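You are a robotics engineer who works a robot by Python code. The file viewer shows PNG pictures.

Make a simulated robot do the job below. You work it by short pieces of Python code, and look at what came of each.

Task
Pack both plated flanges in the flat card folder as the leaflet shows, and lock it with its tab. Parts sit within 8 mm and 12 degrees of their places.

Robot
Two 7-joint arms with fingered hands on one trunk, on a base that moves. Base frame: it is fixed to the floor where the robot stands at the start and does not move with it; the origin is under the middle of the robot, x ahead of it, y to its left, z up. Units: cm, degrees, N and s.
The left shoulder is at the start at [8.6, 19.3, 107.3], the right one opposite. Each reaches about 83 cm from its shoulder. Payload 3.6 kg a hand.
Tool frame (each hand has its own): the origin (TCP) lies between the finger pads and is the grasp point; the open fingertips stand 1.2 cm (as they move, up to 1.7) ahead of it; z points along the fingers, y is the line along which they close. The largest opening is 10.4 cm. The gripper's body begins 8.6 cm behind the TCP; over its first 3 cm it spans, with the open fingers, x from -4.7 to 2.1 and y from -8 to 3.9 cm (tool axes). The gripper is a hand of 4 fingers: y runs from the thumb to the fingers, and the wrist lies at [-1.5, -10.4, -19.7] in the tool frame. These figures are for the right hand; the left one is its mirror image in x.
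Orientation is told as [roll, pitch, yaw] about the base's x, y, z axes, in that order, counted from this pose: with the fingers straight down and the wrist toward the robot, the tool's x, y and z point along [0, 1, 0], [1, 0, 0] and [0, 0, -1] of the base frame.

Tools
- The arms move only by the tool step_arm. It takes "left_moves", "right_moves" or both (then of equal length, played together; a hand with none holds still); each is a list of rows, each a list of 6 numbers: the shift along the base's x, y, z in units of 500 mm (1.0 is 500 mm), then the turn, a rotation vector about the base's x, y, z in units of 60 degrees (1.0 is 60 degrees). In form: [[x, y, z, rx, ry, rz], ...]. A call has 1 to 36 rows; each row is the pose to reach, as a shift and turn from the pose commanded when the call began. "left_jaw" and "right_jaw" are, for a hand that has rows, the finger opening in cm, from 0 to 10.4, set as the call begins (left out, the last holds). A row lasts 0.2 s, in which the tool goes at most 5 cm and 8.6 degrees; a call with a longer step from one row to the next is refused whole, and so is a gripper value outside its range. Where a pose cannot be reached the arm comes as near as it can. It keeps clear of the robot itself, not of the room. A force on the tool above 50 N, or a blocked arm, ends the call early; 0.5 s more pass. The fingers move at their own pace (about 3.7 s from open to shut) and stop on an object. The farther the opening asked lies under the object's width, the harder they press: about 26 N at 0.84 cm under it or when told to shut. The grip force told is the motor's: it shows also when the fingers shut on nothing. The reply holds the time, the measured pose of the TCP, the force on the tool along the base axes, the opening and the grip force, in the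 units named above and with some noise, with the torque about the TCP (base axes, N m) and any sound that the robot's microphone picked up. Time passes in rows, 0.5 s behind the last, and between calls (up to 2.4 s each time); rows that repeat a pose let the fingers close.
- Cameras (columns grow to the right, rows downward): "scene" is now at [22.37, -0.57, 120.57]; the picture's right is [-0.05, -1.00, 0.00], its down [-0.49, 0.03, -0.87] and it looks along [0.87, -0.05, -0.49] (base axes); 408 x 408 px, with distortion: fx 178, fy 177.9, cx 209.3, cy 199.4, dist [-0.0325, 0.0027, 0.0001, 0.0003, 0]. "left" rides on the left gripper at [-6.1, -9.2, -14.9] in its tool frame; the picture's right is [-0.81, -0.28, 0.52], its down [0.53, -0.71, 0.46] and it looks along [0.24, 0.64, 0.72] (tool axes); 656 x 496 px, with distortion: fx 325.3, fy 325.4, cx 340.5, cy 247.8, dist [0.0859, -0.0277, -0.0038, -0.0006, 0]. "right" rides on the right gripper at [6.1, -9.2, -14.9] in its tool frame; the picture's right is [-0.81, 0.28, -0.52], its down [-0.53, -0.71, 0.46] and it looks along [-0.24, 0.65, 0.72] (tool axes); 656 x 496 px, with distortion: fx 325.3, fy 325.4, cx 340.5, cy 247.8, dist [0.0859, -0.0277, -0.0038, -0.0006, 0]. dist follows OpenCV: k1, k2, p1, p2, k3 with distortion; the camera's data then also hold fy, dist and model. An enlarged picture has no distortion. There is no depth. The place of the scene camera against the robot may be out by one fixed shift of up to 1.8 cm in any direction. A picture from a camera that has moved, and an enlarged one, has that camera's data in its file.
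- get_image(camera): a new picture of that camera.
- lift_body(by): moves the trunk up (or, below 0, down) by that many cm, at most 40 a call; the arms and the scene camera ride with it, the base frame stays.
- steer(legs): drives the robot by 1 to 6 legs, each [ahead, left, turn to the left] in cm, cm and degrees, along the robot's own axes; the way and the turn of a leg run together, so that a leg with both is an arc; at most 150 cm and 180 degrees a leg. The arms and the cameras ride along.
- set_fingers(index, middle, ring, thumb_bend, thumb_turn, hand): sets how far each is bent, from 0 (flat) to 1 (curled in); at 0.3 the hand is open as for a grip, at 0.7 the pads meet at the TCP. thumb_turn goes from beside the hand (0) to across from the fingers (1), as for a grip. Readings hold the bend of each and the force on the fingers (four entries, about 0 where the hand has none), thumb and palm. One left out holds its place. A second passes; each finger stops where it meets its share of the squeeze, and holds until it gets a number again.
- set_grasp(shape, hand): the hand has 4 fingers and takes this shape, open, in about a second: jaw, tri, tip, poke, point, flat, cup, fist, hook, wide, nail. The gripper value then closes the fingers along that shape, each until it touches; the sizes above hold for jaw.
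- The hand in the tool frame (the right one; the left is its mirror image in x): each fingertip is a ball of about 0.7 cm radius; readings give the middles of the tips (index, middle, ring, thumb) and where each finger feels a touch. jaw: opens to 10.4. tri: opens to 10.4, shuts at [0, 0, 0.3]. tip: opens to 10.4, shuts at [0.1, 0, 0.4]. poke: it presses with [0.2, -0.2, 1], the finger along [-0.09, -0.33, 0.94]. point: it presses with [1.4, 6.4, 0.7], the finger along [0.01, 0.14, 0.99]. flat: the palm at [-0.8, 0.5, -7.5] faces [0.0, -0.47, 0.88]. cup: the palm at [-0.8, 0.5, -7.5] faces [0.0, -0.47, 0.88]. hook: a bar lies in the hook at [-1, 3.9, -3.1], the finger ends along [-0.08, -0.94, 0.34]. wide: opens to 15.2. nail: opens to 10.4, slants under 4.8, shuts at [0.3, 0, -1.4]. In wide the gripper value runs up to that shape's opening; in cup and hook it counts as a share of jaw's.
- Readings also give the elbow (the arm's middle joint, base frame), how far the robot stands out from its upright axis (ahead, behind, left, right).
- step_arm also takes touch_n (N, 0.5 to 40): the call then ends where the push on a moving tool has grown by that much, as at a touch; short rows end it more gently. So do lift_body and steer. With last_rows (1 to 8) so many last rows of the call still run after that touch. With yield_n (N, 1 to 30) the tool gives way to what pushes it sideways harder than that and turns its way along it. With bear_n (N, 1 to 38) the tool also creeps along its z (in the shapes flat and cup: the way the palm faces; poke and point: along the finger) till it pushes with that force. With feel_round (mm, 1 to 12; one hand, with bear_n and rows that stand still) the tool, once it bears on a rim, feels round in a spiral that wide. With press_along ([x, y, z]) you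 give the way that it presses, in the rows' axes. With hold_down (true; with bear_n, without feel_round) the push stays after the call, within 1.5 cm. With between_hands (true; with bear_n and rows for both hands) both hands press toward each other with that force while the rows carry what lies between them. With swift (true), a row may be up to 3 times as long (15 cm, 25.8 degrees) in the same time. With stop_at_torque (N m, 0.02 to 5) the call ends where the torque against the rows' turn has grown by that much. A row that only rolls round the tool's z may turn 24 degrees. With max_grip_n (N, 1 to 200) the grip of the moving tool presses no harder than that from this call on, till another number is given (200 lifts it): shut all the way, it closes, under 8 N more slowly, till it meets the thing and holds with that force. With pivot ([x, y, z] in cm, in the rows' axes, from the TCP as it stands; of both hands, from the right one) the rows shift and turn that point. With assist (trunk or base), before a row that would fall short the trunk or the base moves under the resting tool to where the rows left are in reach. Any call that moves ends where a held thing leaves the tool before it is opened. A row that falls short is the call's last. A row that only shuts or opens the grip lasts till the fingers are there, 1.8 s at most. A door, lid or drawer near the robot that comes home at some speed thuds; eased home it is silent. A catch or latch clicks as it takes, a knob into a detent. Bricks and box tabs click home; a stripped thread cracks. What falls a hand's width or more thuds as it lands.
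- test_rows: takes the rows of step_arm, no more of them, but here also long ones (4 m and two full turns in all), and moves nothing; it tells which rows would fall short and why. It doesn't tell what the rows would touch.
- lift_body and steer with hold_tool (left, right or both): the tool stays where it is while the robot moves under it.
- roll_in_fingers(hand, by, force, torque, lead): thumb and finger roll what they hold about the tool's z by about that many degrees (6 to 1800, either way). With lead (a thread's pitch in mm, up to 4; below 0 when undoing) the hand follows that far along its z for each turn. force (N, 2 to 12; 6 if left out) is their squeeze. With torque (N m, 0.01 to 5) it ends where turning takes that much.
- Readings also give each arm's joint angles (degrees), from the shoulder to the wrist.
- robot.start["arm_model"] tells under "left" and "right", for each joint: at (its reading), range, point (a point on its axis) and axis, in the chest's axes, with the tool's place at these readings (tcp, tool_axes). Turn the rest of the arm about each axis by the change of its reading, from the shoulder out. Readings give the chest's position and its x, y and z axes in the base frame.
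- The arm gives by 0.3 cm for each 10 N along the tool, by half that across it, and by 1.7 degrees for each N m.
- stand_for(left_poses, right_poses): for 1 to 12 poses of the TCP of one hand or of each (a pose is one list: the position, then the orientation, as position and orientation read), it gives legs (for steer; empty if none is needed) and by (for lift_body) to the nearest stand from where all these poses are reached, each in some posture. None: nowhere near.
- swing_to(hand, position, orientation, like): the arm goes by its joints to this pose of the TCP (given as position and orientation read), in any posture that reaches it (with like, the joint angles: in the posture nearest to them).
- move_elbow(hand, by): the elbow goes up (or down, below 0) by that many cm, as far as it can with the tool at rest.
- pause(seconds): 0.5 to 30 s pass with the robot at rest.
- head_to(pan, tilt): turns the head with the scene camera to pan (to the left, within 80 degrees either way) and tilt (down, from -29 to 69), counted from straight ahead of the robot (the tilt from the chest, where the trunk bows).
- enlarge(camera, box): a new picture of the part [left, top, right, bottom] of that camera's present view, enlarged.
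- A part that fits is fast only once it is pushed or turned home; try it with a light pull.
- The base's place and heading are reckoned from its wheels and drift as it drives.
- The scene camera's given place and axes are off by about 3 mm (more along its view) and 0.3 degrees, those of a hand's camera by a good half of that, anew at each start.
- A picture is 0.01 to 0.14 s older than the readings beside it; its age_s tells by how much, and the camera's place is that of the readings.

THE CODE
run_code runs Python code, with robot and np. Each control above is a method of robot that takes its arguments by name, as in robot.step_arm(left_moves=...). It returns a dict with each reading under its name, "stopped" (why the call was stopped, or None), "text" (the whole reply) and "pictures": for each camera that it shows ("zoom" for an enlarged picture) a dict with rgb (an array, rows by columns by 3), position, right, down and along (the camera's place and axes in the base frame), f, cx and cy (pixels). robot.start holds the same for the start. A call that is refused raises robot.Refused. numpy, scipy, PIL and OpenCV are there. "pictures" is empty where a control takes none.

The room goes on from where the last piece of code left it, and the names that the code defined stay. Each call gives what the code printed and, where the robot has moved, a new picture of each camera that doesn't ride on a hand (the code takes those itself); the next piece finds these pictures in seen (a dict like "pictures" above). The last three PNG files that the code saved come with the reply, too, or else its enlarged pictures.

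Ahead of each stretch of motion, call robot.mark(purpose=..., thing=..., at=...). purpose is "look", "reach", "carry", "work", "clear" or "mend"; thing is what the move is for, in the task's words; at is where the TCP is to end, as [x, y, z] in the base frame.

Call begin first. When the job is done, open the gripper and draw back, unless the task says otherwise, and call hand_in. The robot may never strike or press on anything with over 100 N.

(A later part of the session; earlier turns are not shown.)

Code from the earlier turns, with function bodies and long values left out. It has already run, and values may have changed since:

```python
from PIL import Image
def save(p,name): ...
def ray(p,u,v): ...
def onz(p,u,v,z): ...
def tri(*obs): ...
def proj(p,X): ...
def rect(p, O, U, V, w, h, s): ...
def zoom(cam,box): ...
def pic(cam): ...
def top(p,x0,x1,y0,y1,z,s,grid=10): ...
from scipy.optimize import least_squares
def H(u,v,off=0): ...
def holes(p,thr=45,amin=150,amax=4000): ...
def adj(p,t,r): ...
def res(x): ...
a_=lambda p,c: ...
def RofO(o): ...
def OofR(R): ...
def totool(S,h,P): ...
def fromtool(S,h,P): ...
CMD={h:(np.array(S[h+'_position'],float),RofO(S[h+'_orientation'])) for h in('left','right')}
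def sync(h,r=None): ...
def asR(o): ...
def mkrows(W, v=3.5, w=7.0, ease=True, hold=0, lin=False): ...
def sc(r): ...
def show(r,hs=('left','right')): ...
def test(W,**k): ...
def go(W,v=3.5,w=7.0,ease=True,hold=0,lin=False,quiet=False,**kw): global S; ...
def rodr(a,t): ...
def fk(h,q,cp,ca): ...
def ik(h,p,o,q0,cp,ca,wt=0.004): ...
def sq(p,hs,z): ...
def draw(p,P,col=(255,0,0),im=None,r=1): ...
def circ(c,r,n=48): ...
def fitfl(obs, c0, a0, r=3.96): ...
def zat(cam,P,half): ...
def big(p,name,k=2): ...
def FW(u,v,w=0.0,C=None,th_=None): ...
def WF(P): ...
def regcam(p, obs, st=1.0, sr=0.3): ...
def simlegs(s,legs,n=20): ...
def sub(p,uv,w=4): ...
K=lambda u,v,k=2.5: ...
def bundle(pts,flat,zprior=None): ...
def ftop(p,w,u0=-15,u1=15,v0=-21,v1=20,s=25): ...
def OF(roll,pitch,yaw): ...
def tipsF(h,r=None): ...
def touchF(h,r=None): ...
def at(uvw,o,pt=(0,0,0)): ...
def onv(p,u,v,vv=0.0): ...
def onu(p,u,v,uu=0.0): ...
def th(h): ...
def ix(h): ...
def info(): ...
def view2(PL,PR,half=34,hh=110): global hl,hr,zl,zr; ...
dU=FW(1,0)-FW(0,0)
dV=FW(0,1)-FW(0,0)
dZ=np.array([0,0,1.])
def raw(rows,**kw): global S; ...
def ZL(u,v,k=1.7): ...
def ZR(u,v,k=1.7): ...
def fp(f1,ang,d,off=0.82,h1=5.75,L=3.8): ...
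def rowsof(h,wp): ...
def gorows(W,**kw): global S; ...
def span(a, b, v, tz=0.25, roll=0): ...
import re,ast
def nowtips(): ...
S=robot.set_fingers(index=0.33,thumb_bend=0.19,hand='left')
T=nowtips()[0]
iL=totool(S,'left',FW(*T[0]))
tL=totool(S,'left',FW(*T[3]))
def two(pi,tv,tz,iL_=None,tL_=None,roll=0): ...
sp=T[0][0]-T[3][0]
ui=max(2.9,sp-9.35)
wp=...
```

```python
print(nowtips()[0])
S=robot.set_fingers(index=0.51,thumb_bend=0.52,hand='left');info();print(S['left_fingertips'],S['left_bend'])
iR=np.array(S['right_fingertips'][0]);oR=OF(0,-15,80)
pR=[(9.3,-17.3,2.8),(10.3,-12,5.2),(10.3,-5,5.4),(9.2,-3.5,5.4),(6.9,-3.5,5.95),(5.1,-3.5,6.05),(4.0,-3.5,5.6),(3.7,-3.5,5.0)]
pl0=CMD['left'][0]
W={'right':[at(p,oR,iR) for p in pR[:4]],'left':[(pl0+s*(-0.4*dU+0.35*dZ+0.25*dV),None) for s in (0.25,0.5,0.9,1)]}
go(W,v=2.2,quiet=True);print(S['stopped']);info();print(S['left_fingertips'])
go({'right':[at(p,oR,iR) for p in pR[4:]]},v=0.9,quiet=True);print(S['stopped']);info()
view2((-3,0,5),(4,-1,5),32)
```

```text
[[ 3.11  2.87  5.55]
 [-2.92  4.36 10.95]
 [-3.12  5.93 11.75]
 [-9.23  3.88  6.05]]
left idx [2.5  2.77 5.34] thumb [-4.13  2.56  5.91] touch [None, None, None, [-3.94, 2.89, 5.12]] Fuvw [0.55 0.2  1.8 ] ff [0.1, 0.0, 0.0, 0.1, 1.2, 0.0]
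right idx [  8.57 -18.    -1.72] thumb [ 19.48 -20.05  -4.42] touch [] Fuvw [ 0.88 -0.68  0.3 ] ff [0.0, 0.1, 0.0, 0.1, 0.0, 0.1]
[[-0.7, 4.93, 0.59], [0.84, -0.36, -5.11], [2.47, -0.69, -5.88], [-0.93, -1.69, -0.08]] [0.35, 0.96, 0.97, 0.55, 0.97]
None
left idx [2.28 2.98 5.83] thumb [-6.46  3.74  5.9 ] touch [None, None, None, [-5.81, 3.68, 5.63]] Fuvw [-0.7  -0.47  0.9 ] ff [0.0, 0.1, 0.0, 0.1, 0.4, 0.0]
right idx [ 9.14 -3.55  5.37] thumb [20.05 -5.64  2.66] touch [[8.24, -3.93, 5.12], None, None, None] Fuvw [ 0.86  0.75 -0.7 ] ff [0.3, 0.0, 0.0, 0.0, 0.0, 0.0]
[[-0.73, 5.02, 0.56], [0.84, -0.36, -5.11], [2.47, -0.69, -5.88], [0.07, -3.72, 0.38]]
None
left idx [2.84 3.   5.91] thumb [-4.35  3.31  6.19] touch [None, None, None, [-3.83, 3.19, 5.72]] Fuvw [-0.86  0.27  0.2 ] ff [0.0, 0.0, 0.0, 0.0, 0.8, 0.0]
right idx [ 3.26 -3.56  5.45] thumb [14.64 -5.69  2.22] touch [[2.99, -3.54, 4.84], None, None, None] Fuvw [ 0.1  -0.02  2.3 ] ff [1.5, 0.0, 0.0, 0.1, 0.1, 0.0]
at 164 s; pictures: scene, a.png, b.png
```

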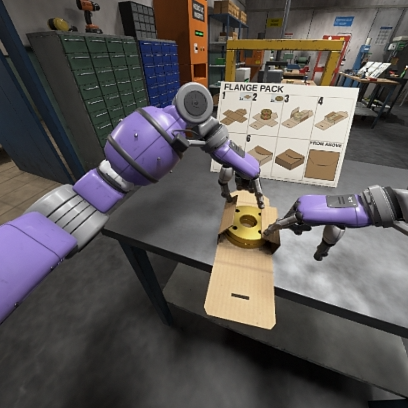

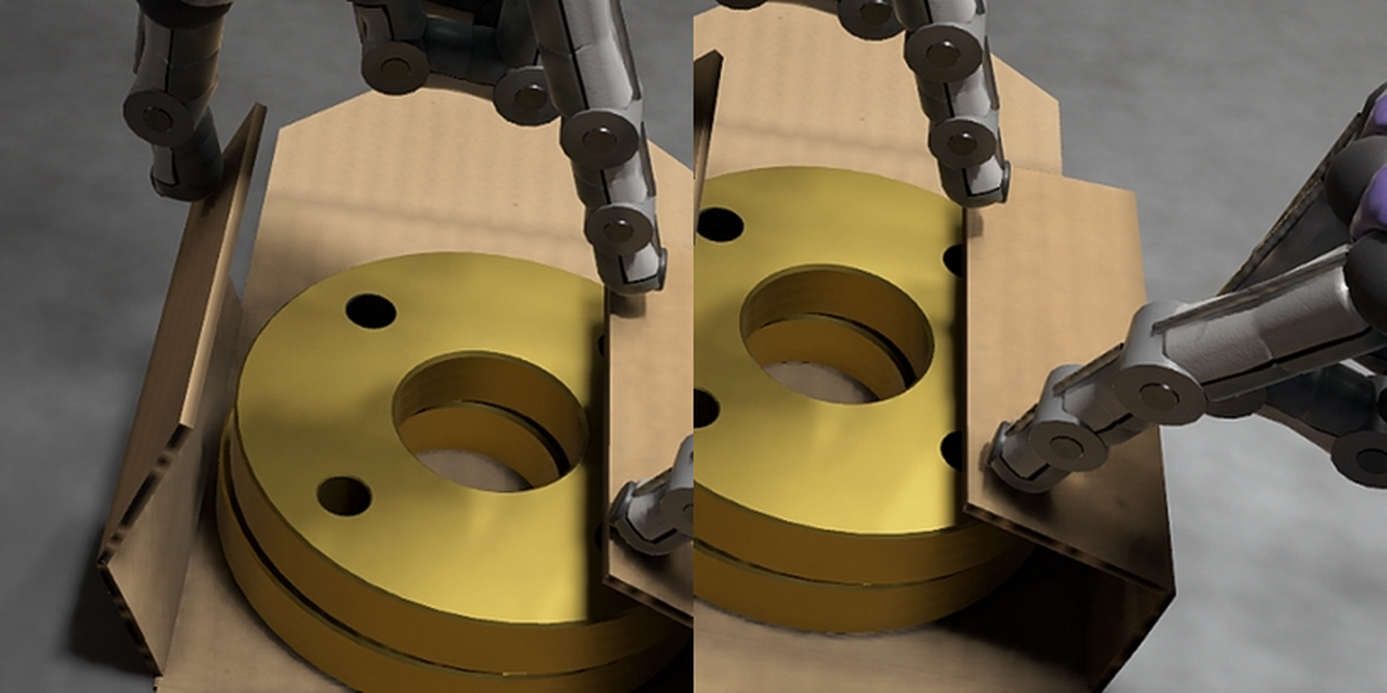

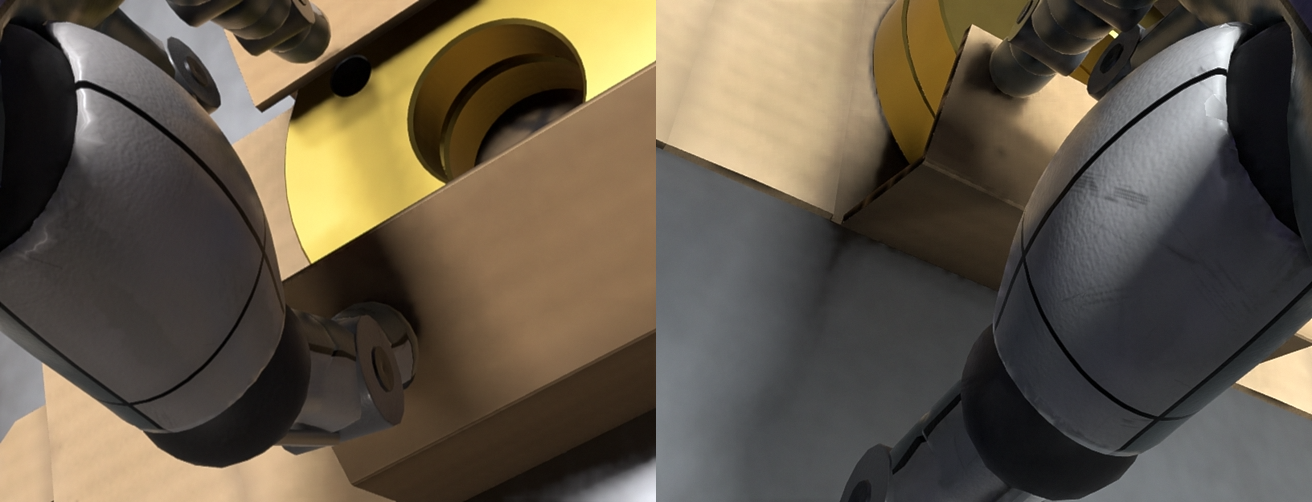

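```python
print(S['left_shape'],nowtips())
gorows({'left':[(CMD['left'][0]+s*(0.6*dU+0.15*dZ),CMD['left'][1]) for s in (0.25,0.5,0.75,1,1)]},left_jaw=5.9);info();show(S,['left']);print(S['left_shape'],nowtips()[0])
view2((-3,0,5),(4,-1,5),32)
```

```text
fingers [array([[ 2.83,  3.03,  5.95],
       [-3.27,  4.64, 11.35],
       [-3.47,  6.21, 12.15],
       [-4.76,  3.81,  6.05]]), array([[ 4.36, -3.7 ,  4.75],
       [10.74, -3.93,  8.45],
       [11.54, -2.46,  9.15],
       [14.7 , -5.53,  2.35]])]
t 167.3 stopped None {}
left idx [1.05 3.57 6.05] thumb [-5.14  3.53  6.66] touch [None, None, None, [-4.67, 3.55, 6.22]] Fuvw [-0.84 -0.14  0.5 ] ff [0.0, 0.0, 0.0, 0.0, 0.7, 0.0]
right idx [ 4.24 -3.72  4.88] thumb [14.78 -5.59  2.33] touch [[4.03, -3.8, 4.24], None, None, None] Fuvw [-0.43  0.9   2.1 ] ff [1.7, 0.0, 0.0, 0.0, 0.0, 0.0]
t 167.3 stopped: None []
left pos [85.42, -22.45, 90.58] ori [0.1, -0.8, 11.4] F [-0.8, -0.3, 0.5] T [-0.03, 0.04, 0.0] w 7.13 g 4.9 ff [0.0, 0.0, 0.0, 0.0, 0.7, 0.0]
   tips [[-0.11, 3.26, 0.53], [0.86, -0.3, -5.42], [2.49, -0.56, -6.19], [-0.12, -2.92, -0.17]] bend [0.49, 0.97, 0.99, 0.5, 1.0]
   q [99.3, 21.2, -43.8, 84.1, 84.7, -91.8, -38.1] elbow [62.83, -45.96, 96.7]
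    left_touch [None, None, None, [-0.11, -2.45, 0.28]]
    left joints allow a turn about the tool's z of [70.0, -220.0]
nail [[ 1.42  3.61  5.95]
 [-2.57  4.6  11.55]
 [-2.96  6.21 12.35]
 [-5.6   3.67  6.55]]
at 172 s; pictures: scene, a.png, b.png
```

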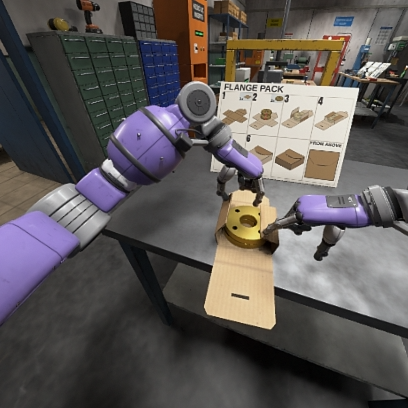

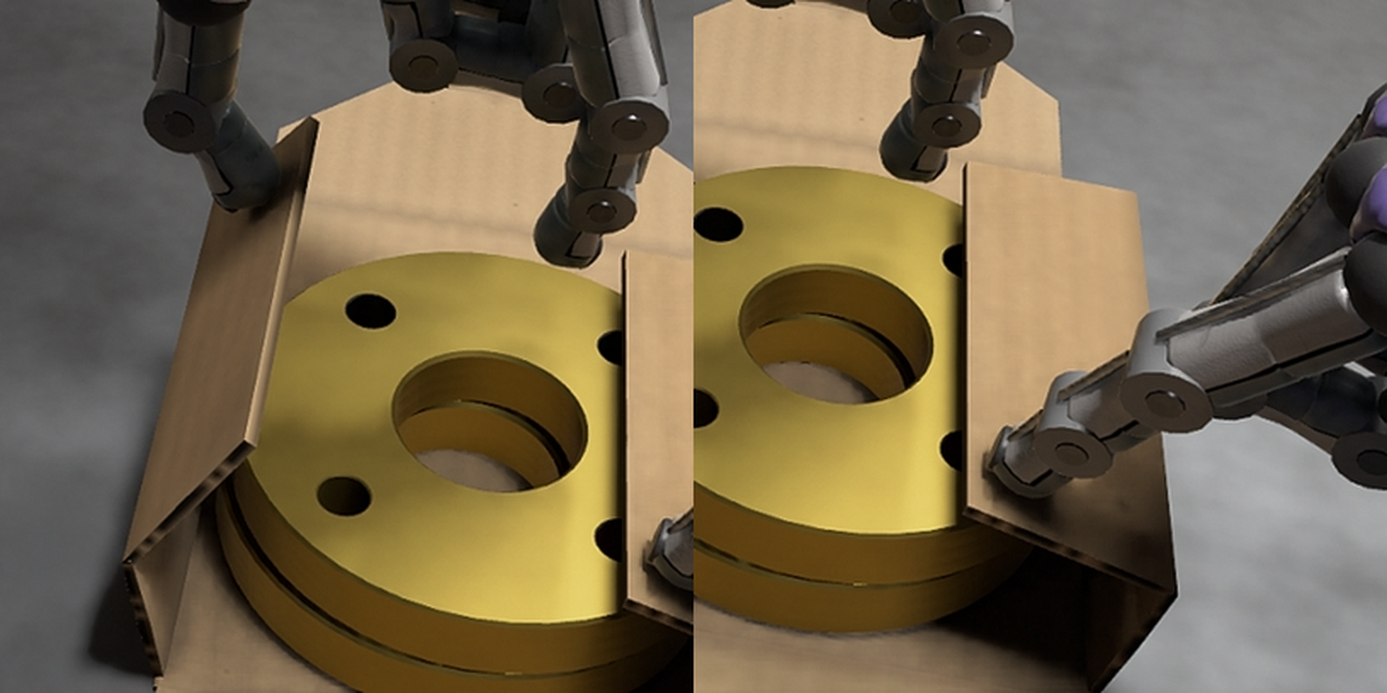

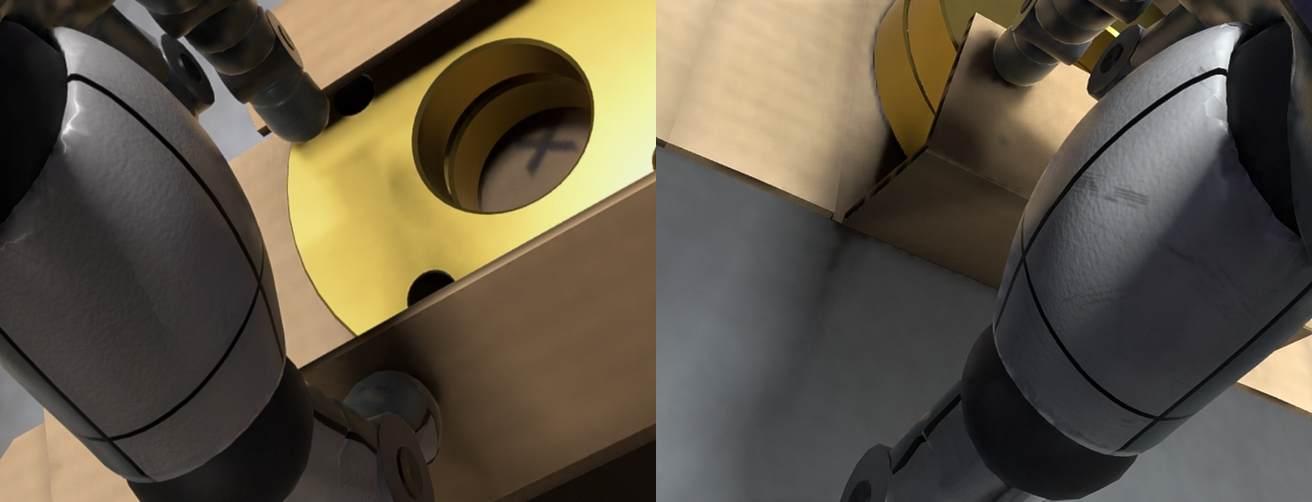

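```python
print(onv(*ZL(250,443),-5.0),onv(*ZL(128,562),-5.65),onv(*ZR(967,508),-5.0),onv(*ZR(1177,594),-5.65))
oL=OF(0,-2,-90)
gorows({'left':[at(p,oL,(0,0,0.3)) for p in [(-1.6,3.7,6.25),(-1.0,3.8,6.25),(-0.45,3.85,6.15),(-0.1,3.9,5.9),(0.05,3.9,5.55),(0.05,3.9,5.25)]]},left_jaw=7.3,max_grip_n=1);info();show(S);print(nowtips())
view2((-3,0,5),(4,-1,5),32)
```

```text
[-4.56 -5.    7.03] [-6.68 -5.65  3.77] [ 2.7  -5.    4.45] [ 6.67 -5.65  3.79]
t 175.4 stopped None {}
left idx [4.5  3.93 5.41] thumb [-4.24  3.87  5.21] touch [None, None, None, [-4.05, 3.92, 4.59]] Fuvw [-1.02 -0.51  3.6 ] ff [0.0, 0.0, 0.0, 0.0, 2.9, 0.0]
right idx [ 4.39 -3.8   4.75] thumb [14.75 -5.61  2.35] touch [[3.89, -3.89, 4.27], None, None, None] Fuvw [ 0.1  -0.02  3.2 ] ff [2.2, 0.0, 0.0, 0.0, 0.0, 0.0]
t 175.4 stopped: None []
left pos [87.69, -21.78, 89.69] ori [0.0, -1.8, 11.3] F [-0.9, -0.7, 3.6] T [-0.03, 0.11, 0.01] w 7.17 g 0.0 ff [0.0, 0.0, 0.0, 0.0, 2.9, 0.0]
   tips [[0.03, 4.35, 0.37], [0.91, -0.38, -4.7], [2.51, -0.68, -5.41], [0.0, -4.39, 0.29]] bend [0.42, 0.93, 0.95, 0.42, 0.99]
   q [98.9, 18.3, -44.7, 82.1, 83.4, -89.8, -38.3] elbow [64.43, -45.42, 96.15]
    left_touch [None, None, None, [0.05, -4.22, 0.92]]
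    left joints allow a turn about the tool's z of [70.0, -220.0]
right pos [98.08, -28.38, 88.03] ori [0.0, -15.1, -178.9] F [0.1, 0.0, 3.2] T [-0.01, 0.07, -0.03] w 9.08 g 0.1 ff [2.2, 0.0, 0.0, 0.0, 0.0, 0.0]
   tips [[0.03, 4.77, 0.49], [-0.92, -0.4, -4.73], [-2.46, -0.73, -5.5], [0.0, -6.01, 0.07]] bend [0.37, 0.93, 0.95, 0.34, 0.97]
   q [75.3, 47.9, -32.0, 114.8, 94.9, -72.1, -31.8] elbow [133.49, -43.27, 92.09]
    right_touch [[0.2, 5.1, 1.08], None, None, None]
[array([[ 4.44,  3.93,  5.25],
       [-0.49,  4.8 , 10.15],
       [-0.88,  6.41, 10.95],
       [-4.35,  3.83,  5.05]]), array([[ 4.36, -3.7 ,  4.75],
       [10.74, -3.93,  8.45],
       [11.54, -2.46,  9.15],
       [14.7 , -5.53,  2.35]])]
at 180 s; pictures: scene, a.png, b.png
```

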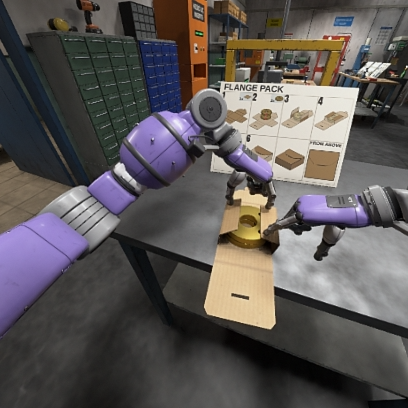

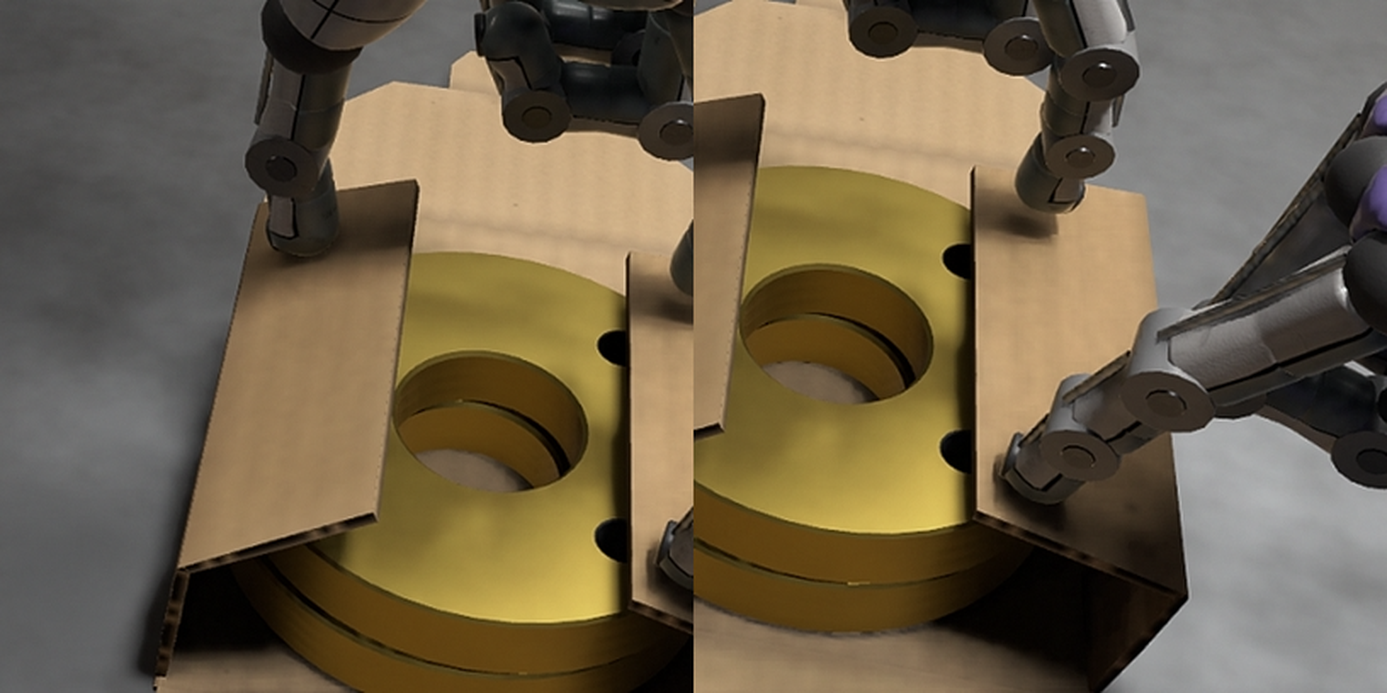

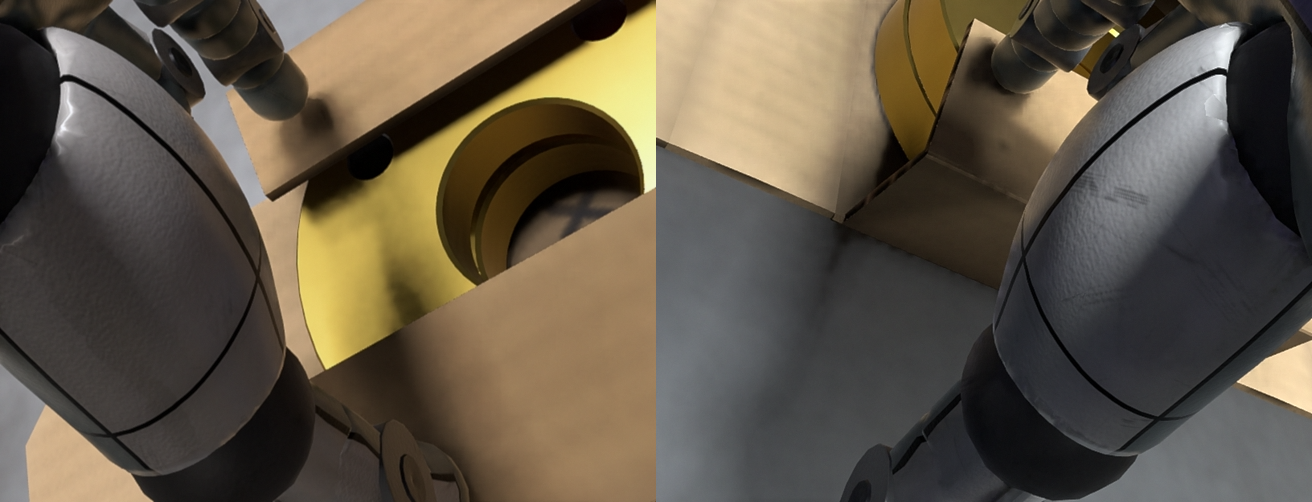

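```python
robot.mark(purpose='work',thing='side flaps of the card folder',at=list(FW(0,3.9,5.1)))
p=CMD['right'][0];R_=CMD['right'][1]
wr=[(p-s*dU+0.12*s*dZ,R_) for s in (0.35,0.75,1.1,1.2,1.2,1.2)]
wl=[at((u,3.9,z),OF(0,pi,-90),(0,0,0.3)) for u,z,pi in [(0.15,5.22,-2),(0.25,5.2,-2),(0.35,5.15,-2),(0.4,5.05,-1.5),(0.35,4.9,-0.5),(0.25,4.75,0.5)]]
gorows({'left':wl,'right':wr});info();print(S['left_width'],S['left_grip_force'],nowtips())
view2((-3,0,5),(4,-1,5),32)
```

```text
t 182.1 stopped None {}
left idx [4.67 4.   4.79] thumb [-4.23  3.93  4.99] touch [None, None, None, [-3.94, 3.99, 4.41]] Fuvw [1.16 0.18 4.5 ] ff [0.1, 0.0, 0.0, 0.1, 4.0, 0.0]
right idx [ 3.01 -3.95  5.07] thumb [13.62 -5.68  2.47] touch [[2.99, -3.94, 4.4], None, None, None] Fuvw [ 1.2  -0.64  0.7 ] ff [0.9, 0.1, 0.1, 0.1, 0.1, 0.0]
7.16 0.1 [array([[ 4.63,  3.9 ,  4.55],
       [-0.1 ,  4.73,  9.75],
       [-0.37,  6.41, 10.55],
       [-4.15,  3.79,  4.75]]), array([[ 2.91, -3.82,  5.05],
       [ 9.62, -3.92,  8.55],
       [10.32, -2.42,  9.25],
       [13.49, -5.49,  2.45]])]
at 186 s; pictures: scene, a.png, b.png
```

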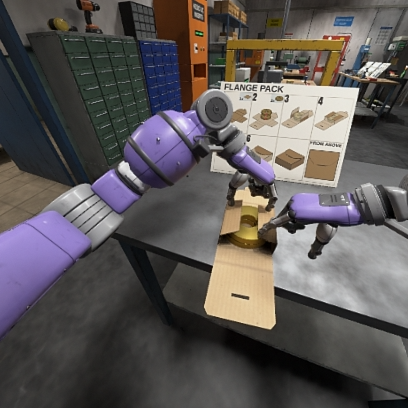

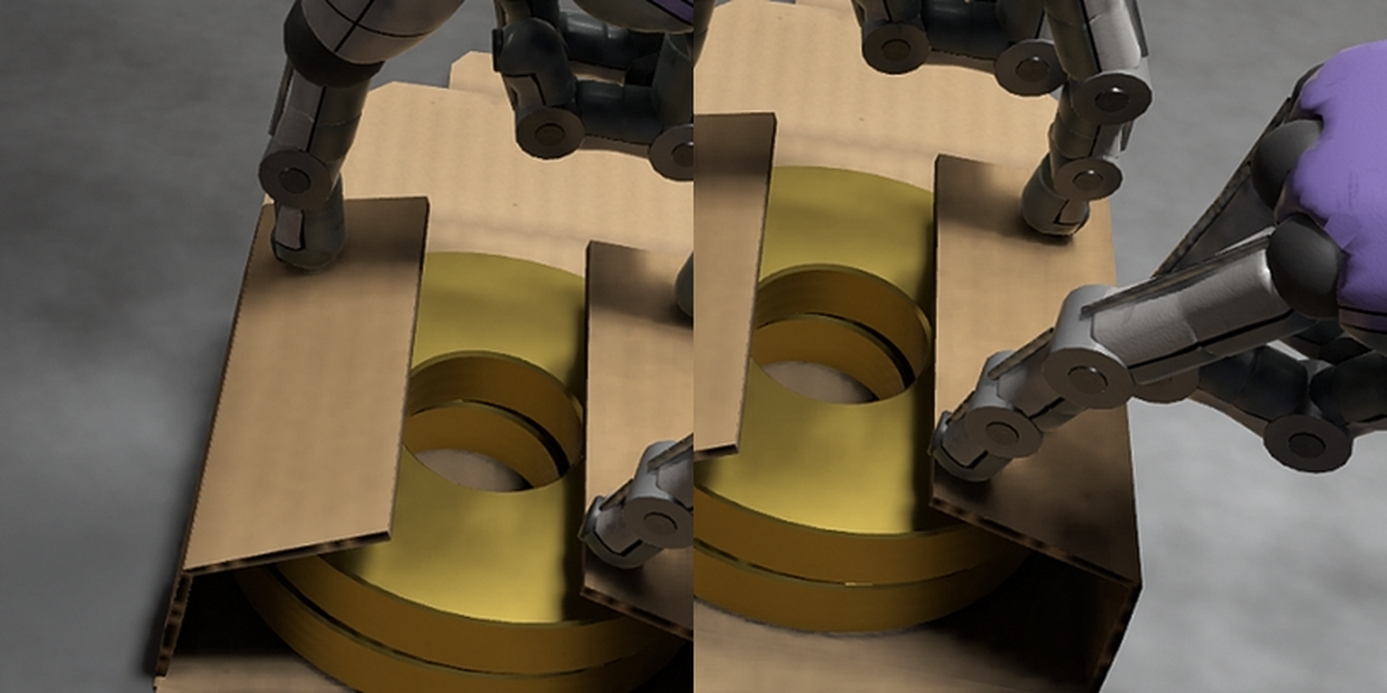

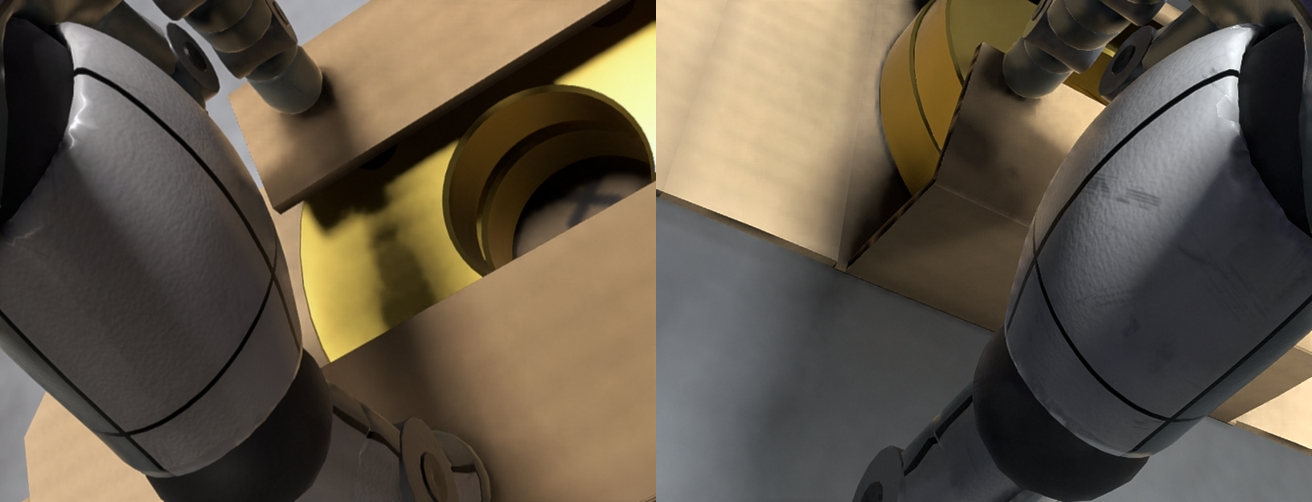

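```python
iR=np.array([0.05,5.6,0.25]);oR=OF(0,-15,80)
p=CMD['right'][0];pl0=CMD['left'][0]
gorows({'left':[(pl0+s*(-0.25*dU-0.15*dZ),CMD['left'][1]) for s in (0.6,1,1,1)],'right':[(p+a*dZ+b*dU,oR) for a,b in [(0.1,0),(0.5,0.1),(1.2,0.6),(1.8,1.6)]]});info()
if S['left_finger forces'][0]>1 and S['left_finger forces'][4]>1:
    robot.mark(purpose='reach',thing='slot lid of the card folder',at=list(at((4.5,-18,-1.9),oR,iR)[0]))
    go({'right':[at(p,oR,iR) for p in [(8,-10,6.3),(8.8,-16.5,3.8),(8.2,-18,-0.5),(6.8,-18,-1.9),(4.4,-18,-2.0)]]},v=2.2,quiet=True);print(S['stopped']);info()
view2((0,0,5),(5,-16,0),40)
```

```text
t 190.4 stopped None {}
left idx [4.53 3.85 4.93] thumb [-4.15  3.75  5.07] touch [[4.9, 3.64, 4.11], None, None, [-4.02, 3.74, 4.47]] Fuvw [ 1.02 -1.53  7.3 ] ff [2.7, 0.0, 0.0, 0.0, 3.7, 0.0]
right idx [ 4.05 -3.5   7.14] thumb [15.21 -5.5   4.12] touch [] Fuvw [-0.18  1.16 -0.2 ] ff [0.0, 0.0, 0.1, 0.0, 0.0, 0.1]
None
left idx [4.66 3.8  4.84] thumb [-4.18  3.84  5.05] touch [[5.05, 3.67, 4.17], None, None, [-3.92, 3.81, 4.56]] Fuvw [-0.39 -0.43  6.6 ] ff [3.4, 0.0, 0.1, 0.1, 3.0, 0.0]
right idx [  4.29 -17.96  -2.01] thumb [ 15.41 -19.96  -4.91] touch [[5.74, -18.58, 1.64], None, None, None] Fuvw [ 3.46 -1.6  -0.4 ] ff [3.8, 0.0, 0.0, 0.1, 0.1, 0.0]
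at 193 s; pictures: scene, a.png, b.png
```

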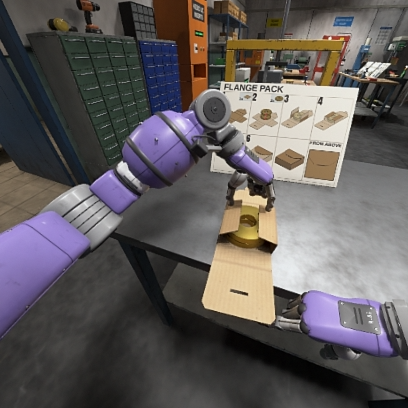

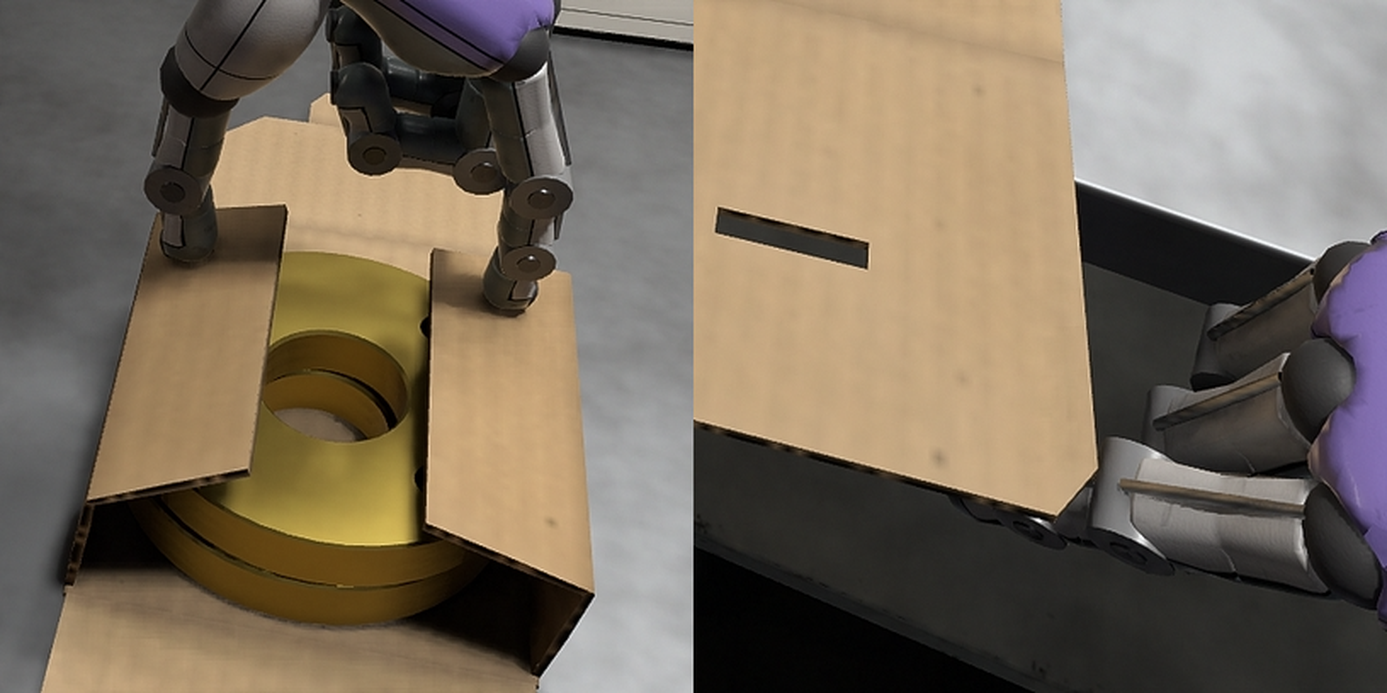

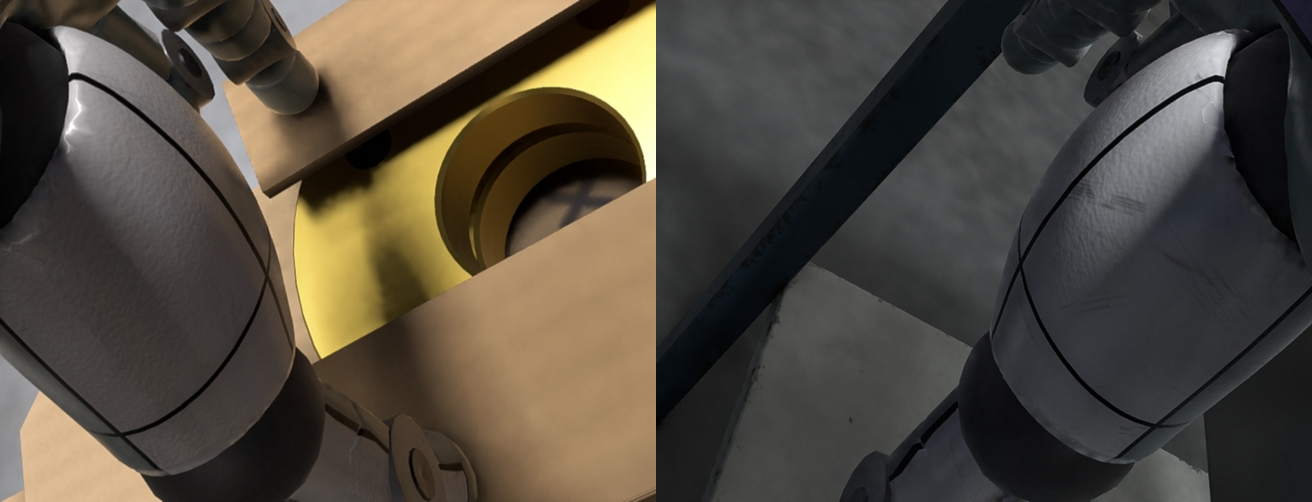

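```python
iR=np.array(S['right_fingertips'][0]);print(iR,S['right_joint angles'],WF(S['right_elbow']))
robot.mark(purpose='work',thing='slot lid of the card folder',at=list(at((4,-1.5,5.1),OF(0,-10,65),iR)[0]))
pp=[((4.6,-17.9,-0.3),-21,80),((4.5,-17.3,2.2),-26,80),((4.5,-15.3,6.0),-27,80),((4.4,-12.1,8.8),-27,80),((4.2,-8.5,10.4),-27,80),((4.0,-5.0,10.4),-24,78)]
W={'right':[at(p,OF(0,pi,y),iR) for p,pi,y in pp]}
if test(W,v=1.4,w=4):
    go(W,v=1.4,w=4,quiet=True);print(S['stopped']);info()
view2((-2,-3,7),(4,-4,8),42)
```

```text
[0.01 5.7  0.29] [40.4, 67.1, -23.8, 141.5, 87.2, -50.8, -31.1] [ 47.74 -38.05  10.69]
15 rows: every row is in reach
right fingertips at the last pose, as now bent (base frame): [[93.2, -29.7, 94.5], [100.9, -29.0, 96.5], [101.5, -27.4, 97.1], [104.1, -30.0, 89.9]]
None
left idx [4.72 3.87 4.85] thumb [-4.2   3.84  5.04] touch [[5.03, 3.6, 4.2], None, None, [-3.95, 3.87, 4.55]] Fuvw [ 0.9  -0.08  5.9 ] ff [2.8, 0.1, 0.0, 0.0, 3.2, 0.1]
right idx [ 4.09 -5.1  10.53] thumb [14.66 -7.44  5.75] touch [[3.59, -4.54, 10.43], None, None, None] Fuvw [ 1.   -1.62  0.9 ] ff [1.4, 0.0, 0.0, 0.1, 0.1, 0.1]
at 201 s; pictures: scene, a.png, b.png
```

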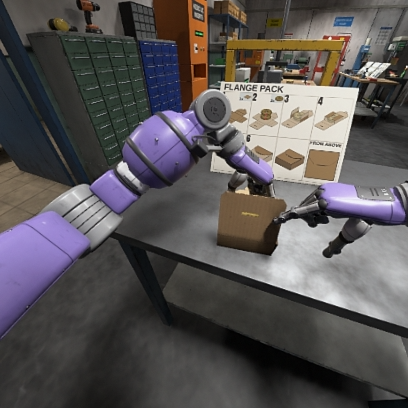

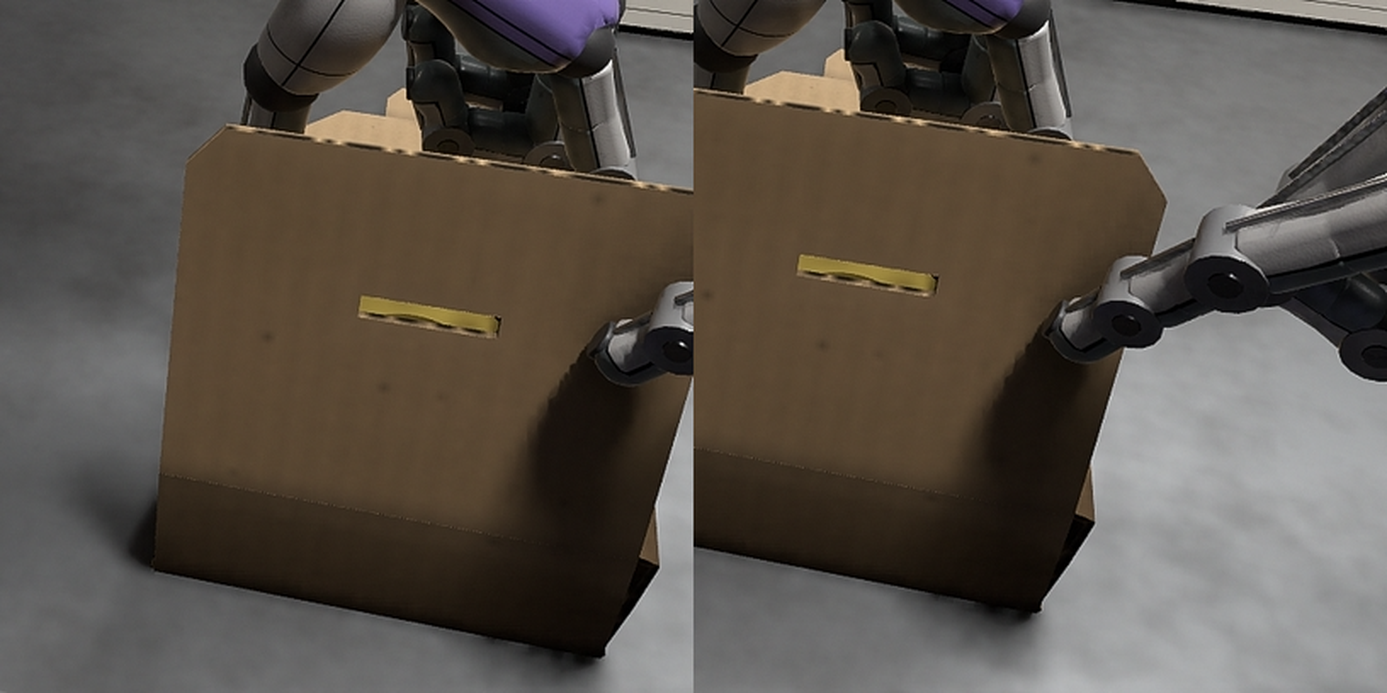

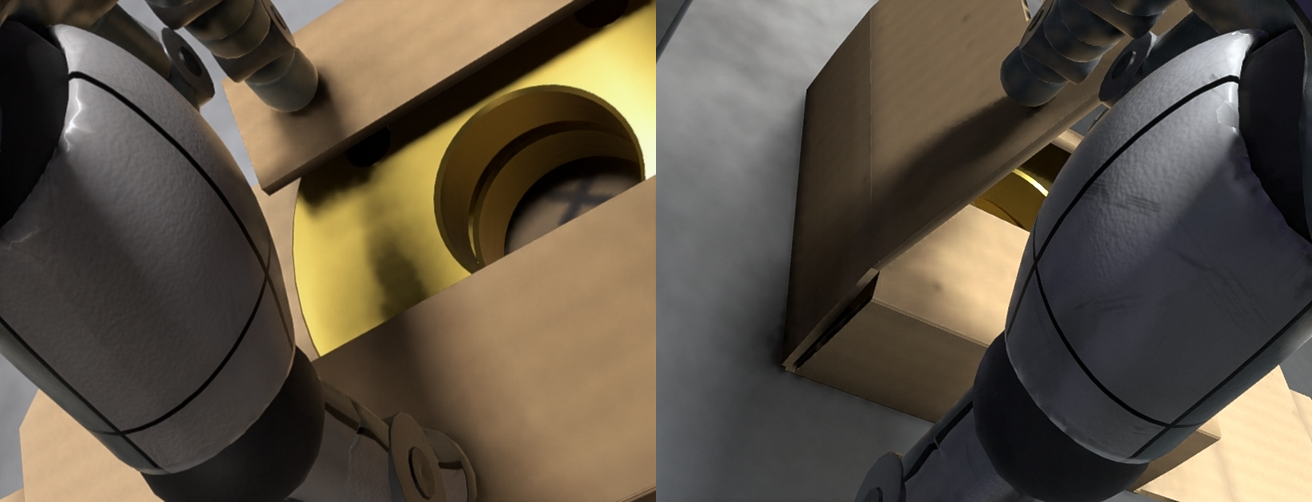

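```python
print(onu(*ZR(1167,203),5.95),onu(*ZR(1079,511),5.95),onu(*ZR(1040,607),5.95))
pp=[((4.0,-4.65,9.43),-22,76),((3.9,-4.0,8.4),-18,73),((3.8,-3.2,7.75),-15,70)]
go({'right':[at(p,OF(0,pi,y),iR) for p,pi,y in pp]},v=0.7,w=3,quiet=True);print(S['stopped']);info()
view2((-2,-1,7),(4,-2,6),40);save(pic('left'),'c.png')
```

```text
[ 5.95 -3.4  12.37] [ 5.95 -5.46  3.85] [ 5.95 -5.46 -0.41]
None
left idx [4.77 3.8  4.85] thumb [-4.29  3.83  4.96] touch [[4.92, 3.58, 4.1], None, None, [-4.32, 4.0, 4.23]] Fuvw [0.65 0.18 5.7 ] ff [3.0, 0.0, 0.0, 0.0, 2.3, 0.0]
right idx [ 4.24 -3.59  7.62] thumb [14.38 -7.24  4.93] touch [[3.66, -2.9, 7.41], None, None, None] Fuvw [-1.37 -2.28  3.2 ] ff [4.7, 0.0, 0.0, 0.0, 0.0, 0.1]
at 210 s; pictures: scene, a.png, b.png, c.png
```

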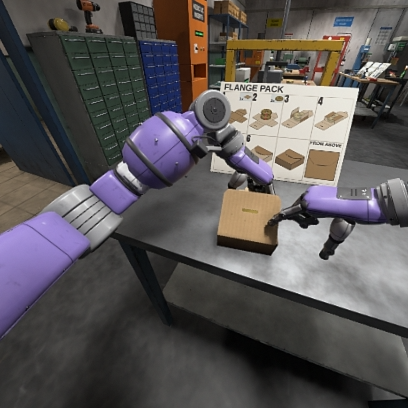

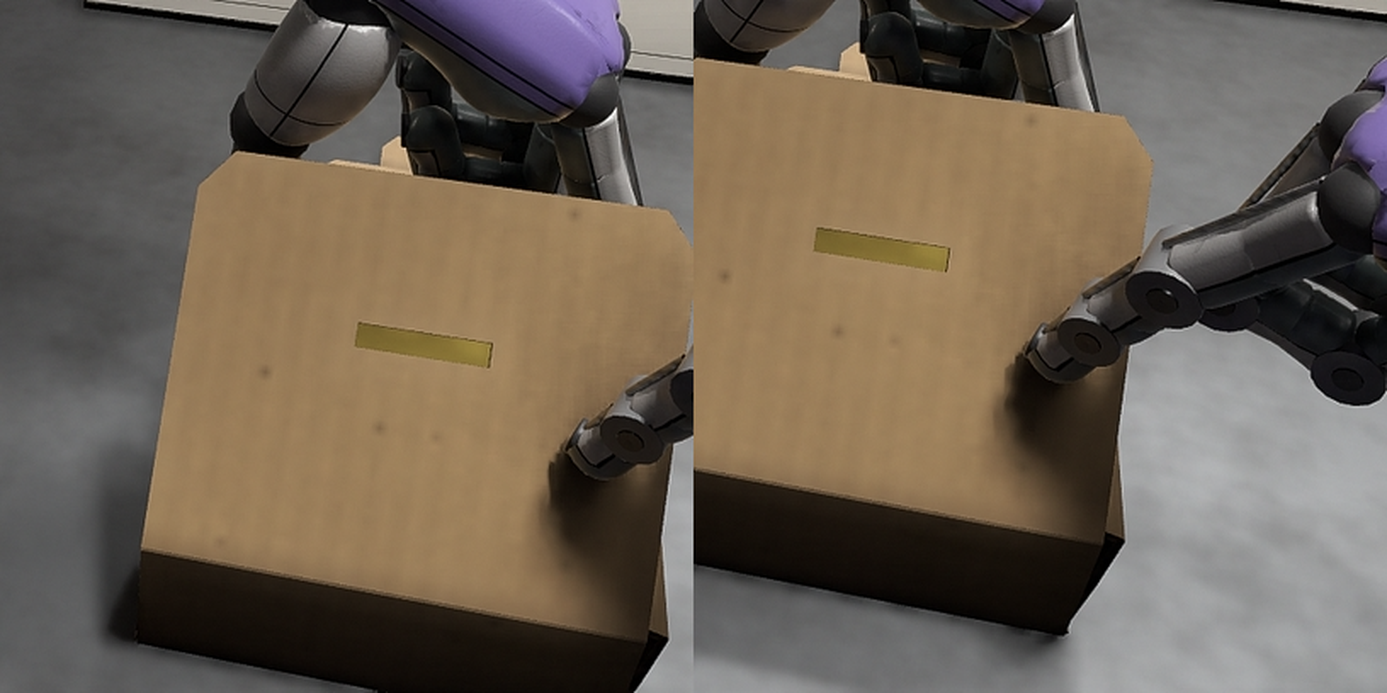

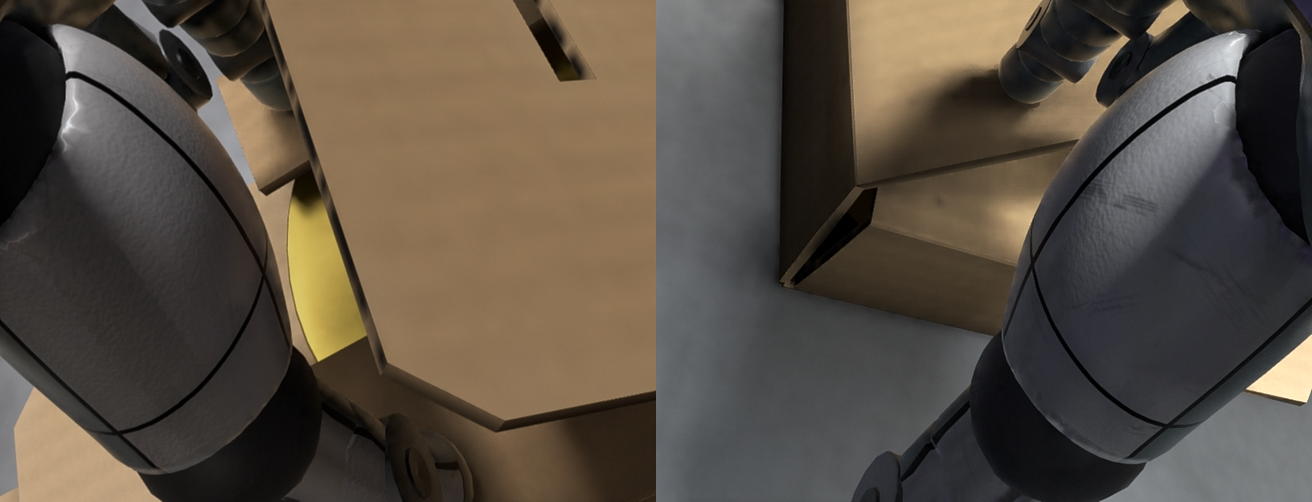

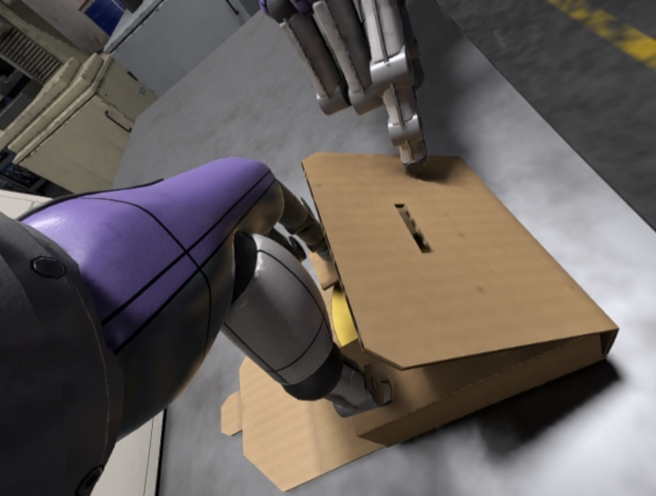

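```python
pl0=CMD['left'][0];Rl=CMD['left'][1]
wl=[(pl0+a*dZ+b*dV,Rl) for a,b in [(0.4,0.1),(1.0,0.6),(1.5,1.6),(1.8,3.0),(1.9,4.4),(1.9,5.4),(1.9,6.0),(1.9,6.3)]]
pp=[((3.8,-3.15,7.7),-15,70),((3.8,-3.0,7.6),-15,70),((3.8,-2.7,7.3),-14,68),((3.8,-2.3,6.85),-13,66),((3.8,-1.9,6.3),-11.5,64),((3.8,-1.6,5.75),-10,62),((3.8,-1.4,5.3),-9,60),((3.8,-1.35,5.0),-8,59)]
gorows({'left':wl,'right':[at(p,OF(0,pi,y),iR) for p,pi,y in pp]});info()
view2((0,10,2),(0,-1,4),40);Image.fromarray(np.hstack([pic('left')['rgb'],pic('right')['rgb']])).save('b.png')
```

```text
t 213.4 stopped stopped in row 4 (left hand): the held thing left the tool; the commanded pose is now the measured one {'stopped in row 4 (left hand)': 'the held thing left the tool; the commanded pose is now the measured one'}
left idx [4.39 5.5  5.92] thumb [-4.41  5.46  6.15] touch [] Fuvw [-0.14  0.33 -0.2 ] ff [0.1, 0.1, 0.1, 0.0, 0.0, 0.0]
right idx [ 4.5  -3.25  7.05] thumb [14.27 -7.12  4.68] touch [[4.04, -2.46, 6.71], None, None, None] Fuvw [-1.76 -2.2   3.  ] ff [3.3, 0.0, 0.0, 0.0, 0.1, 0.0]
at 219 s; pictures: scene, a.png, b.png
```

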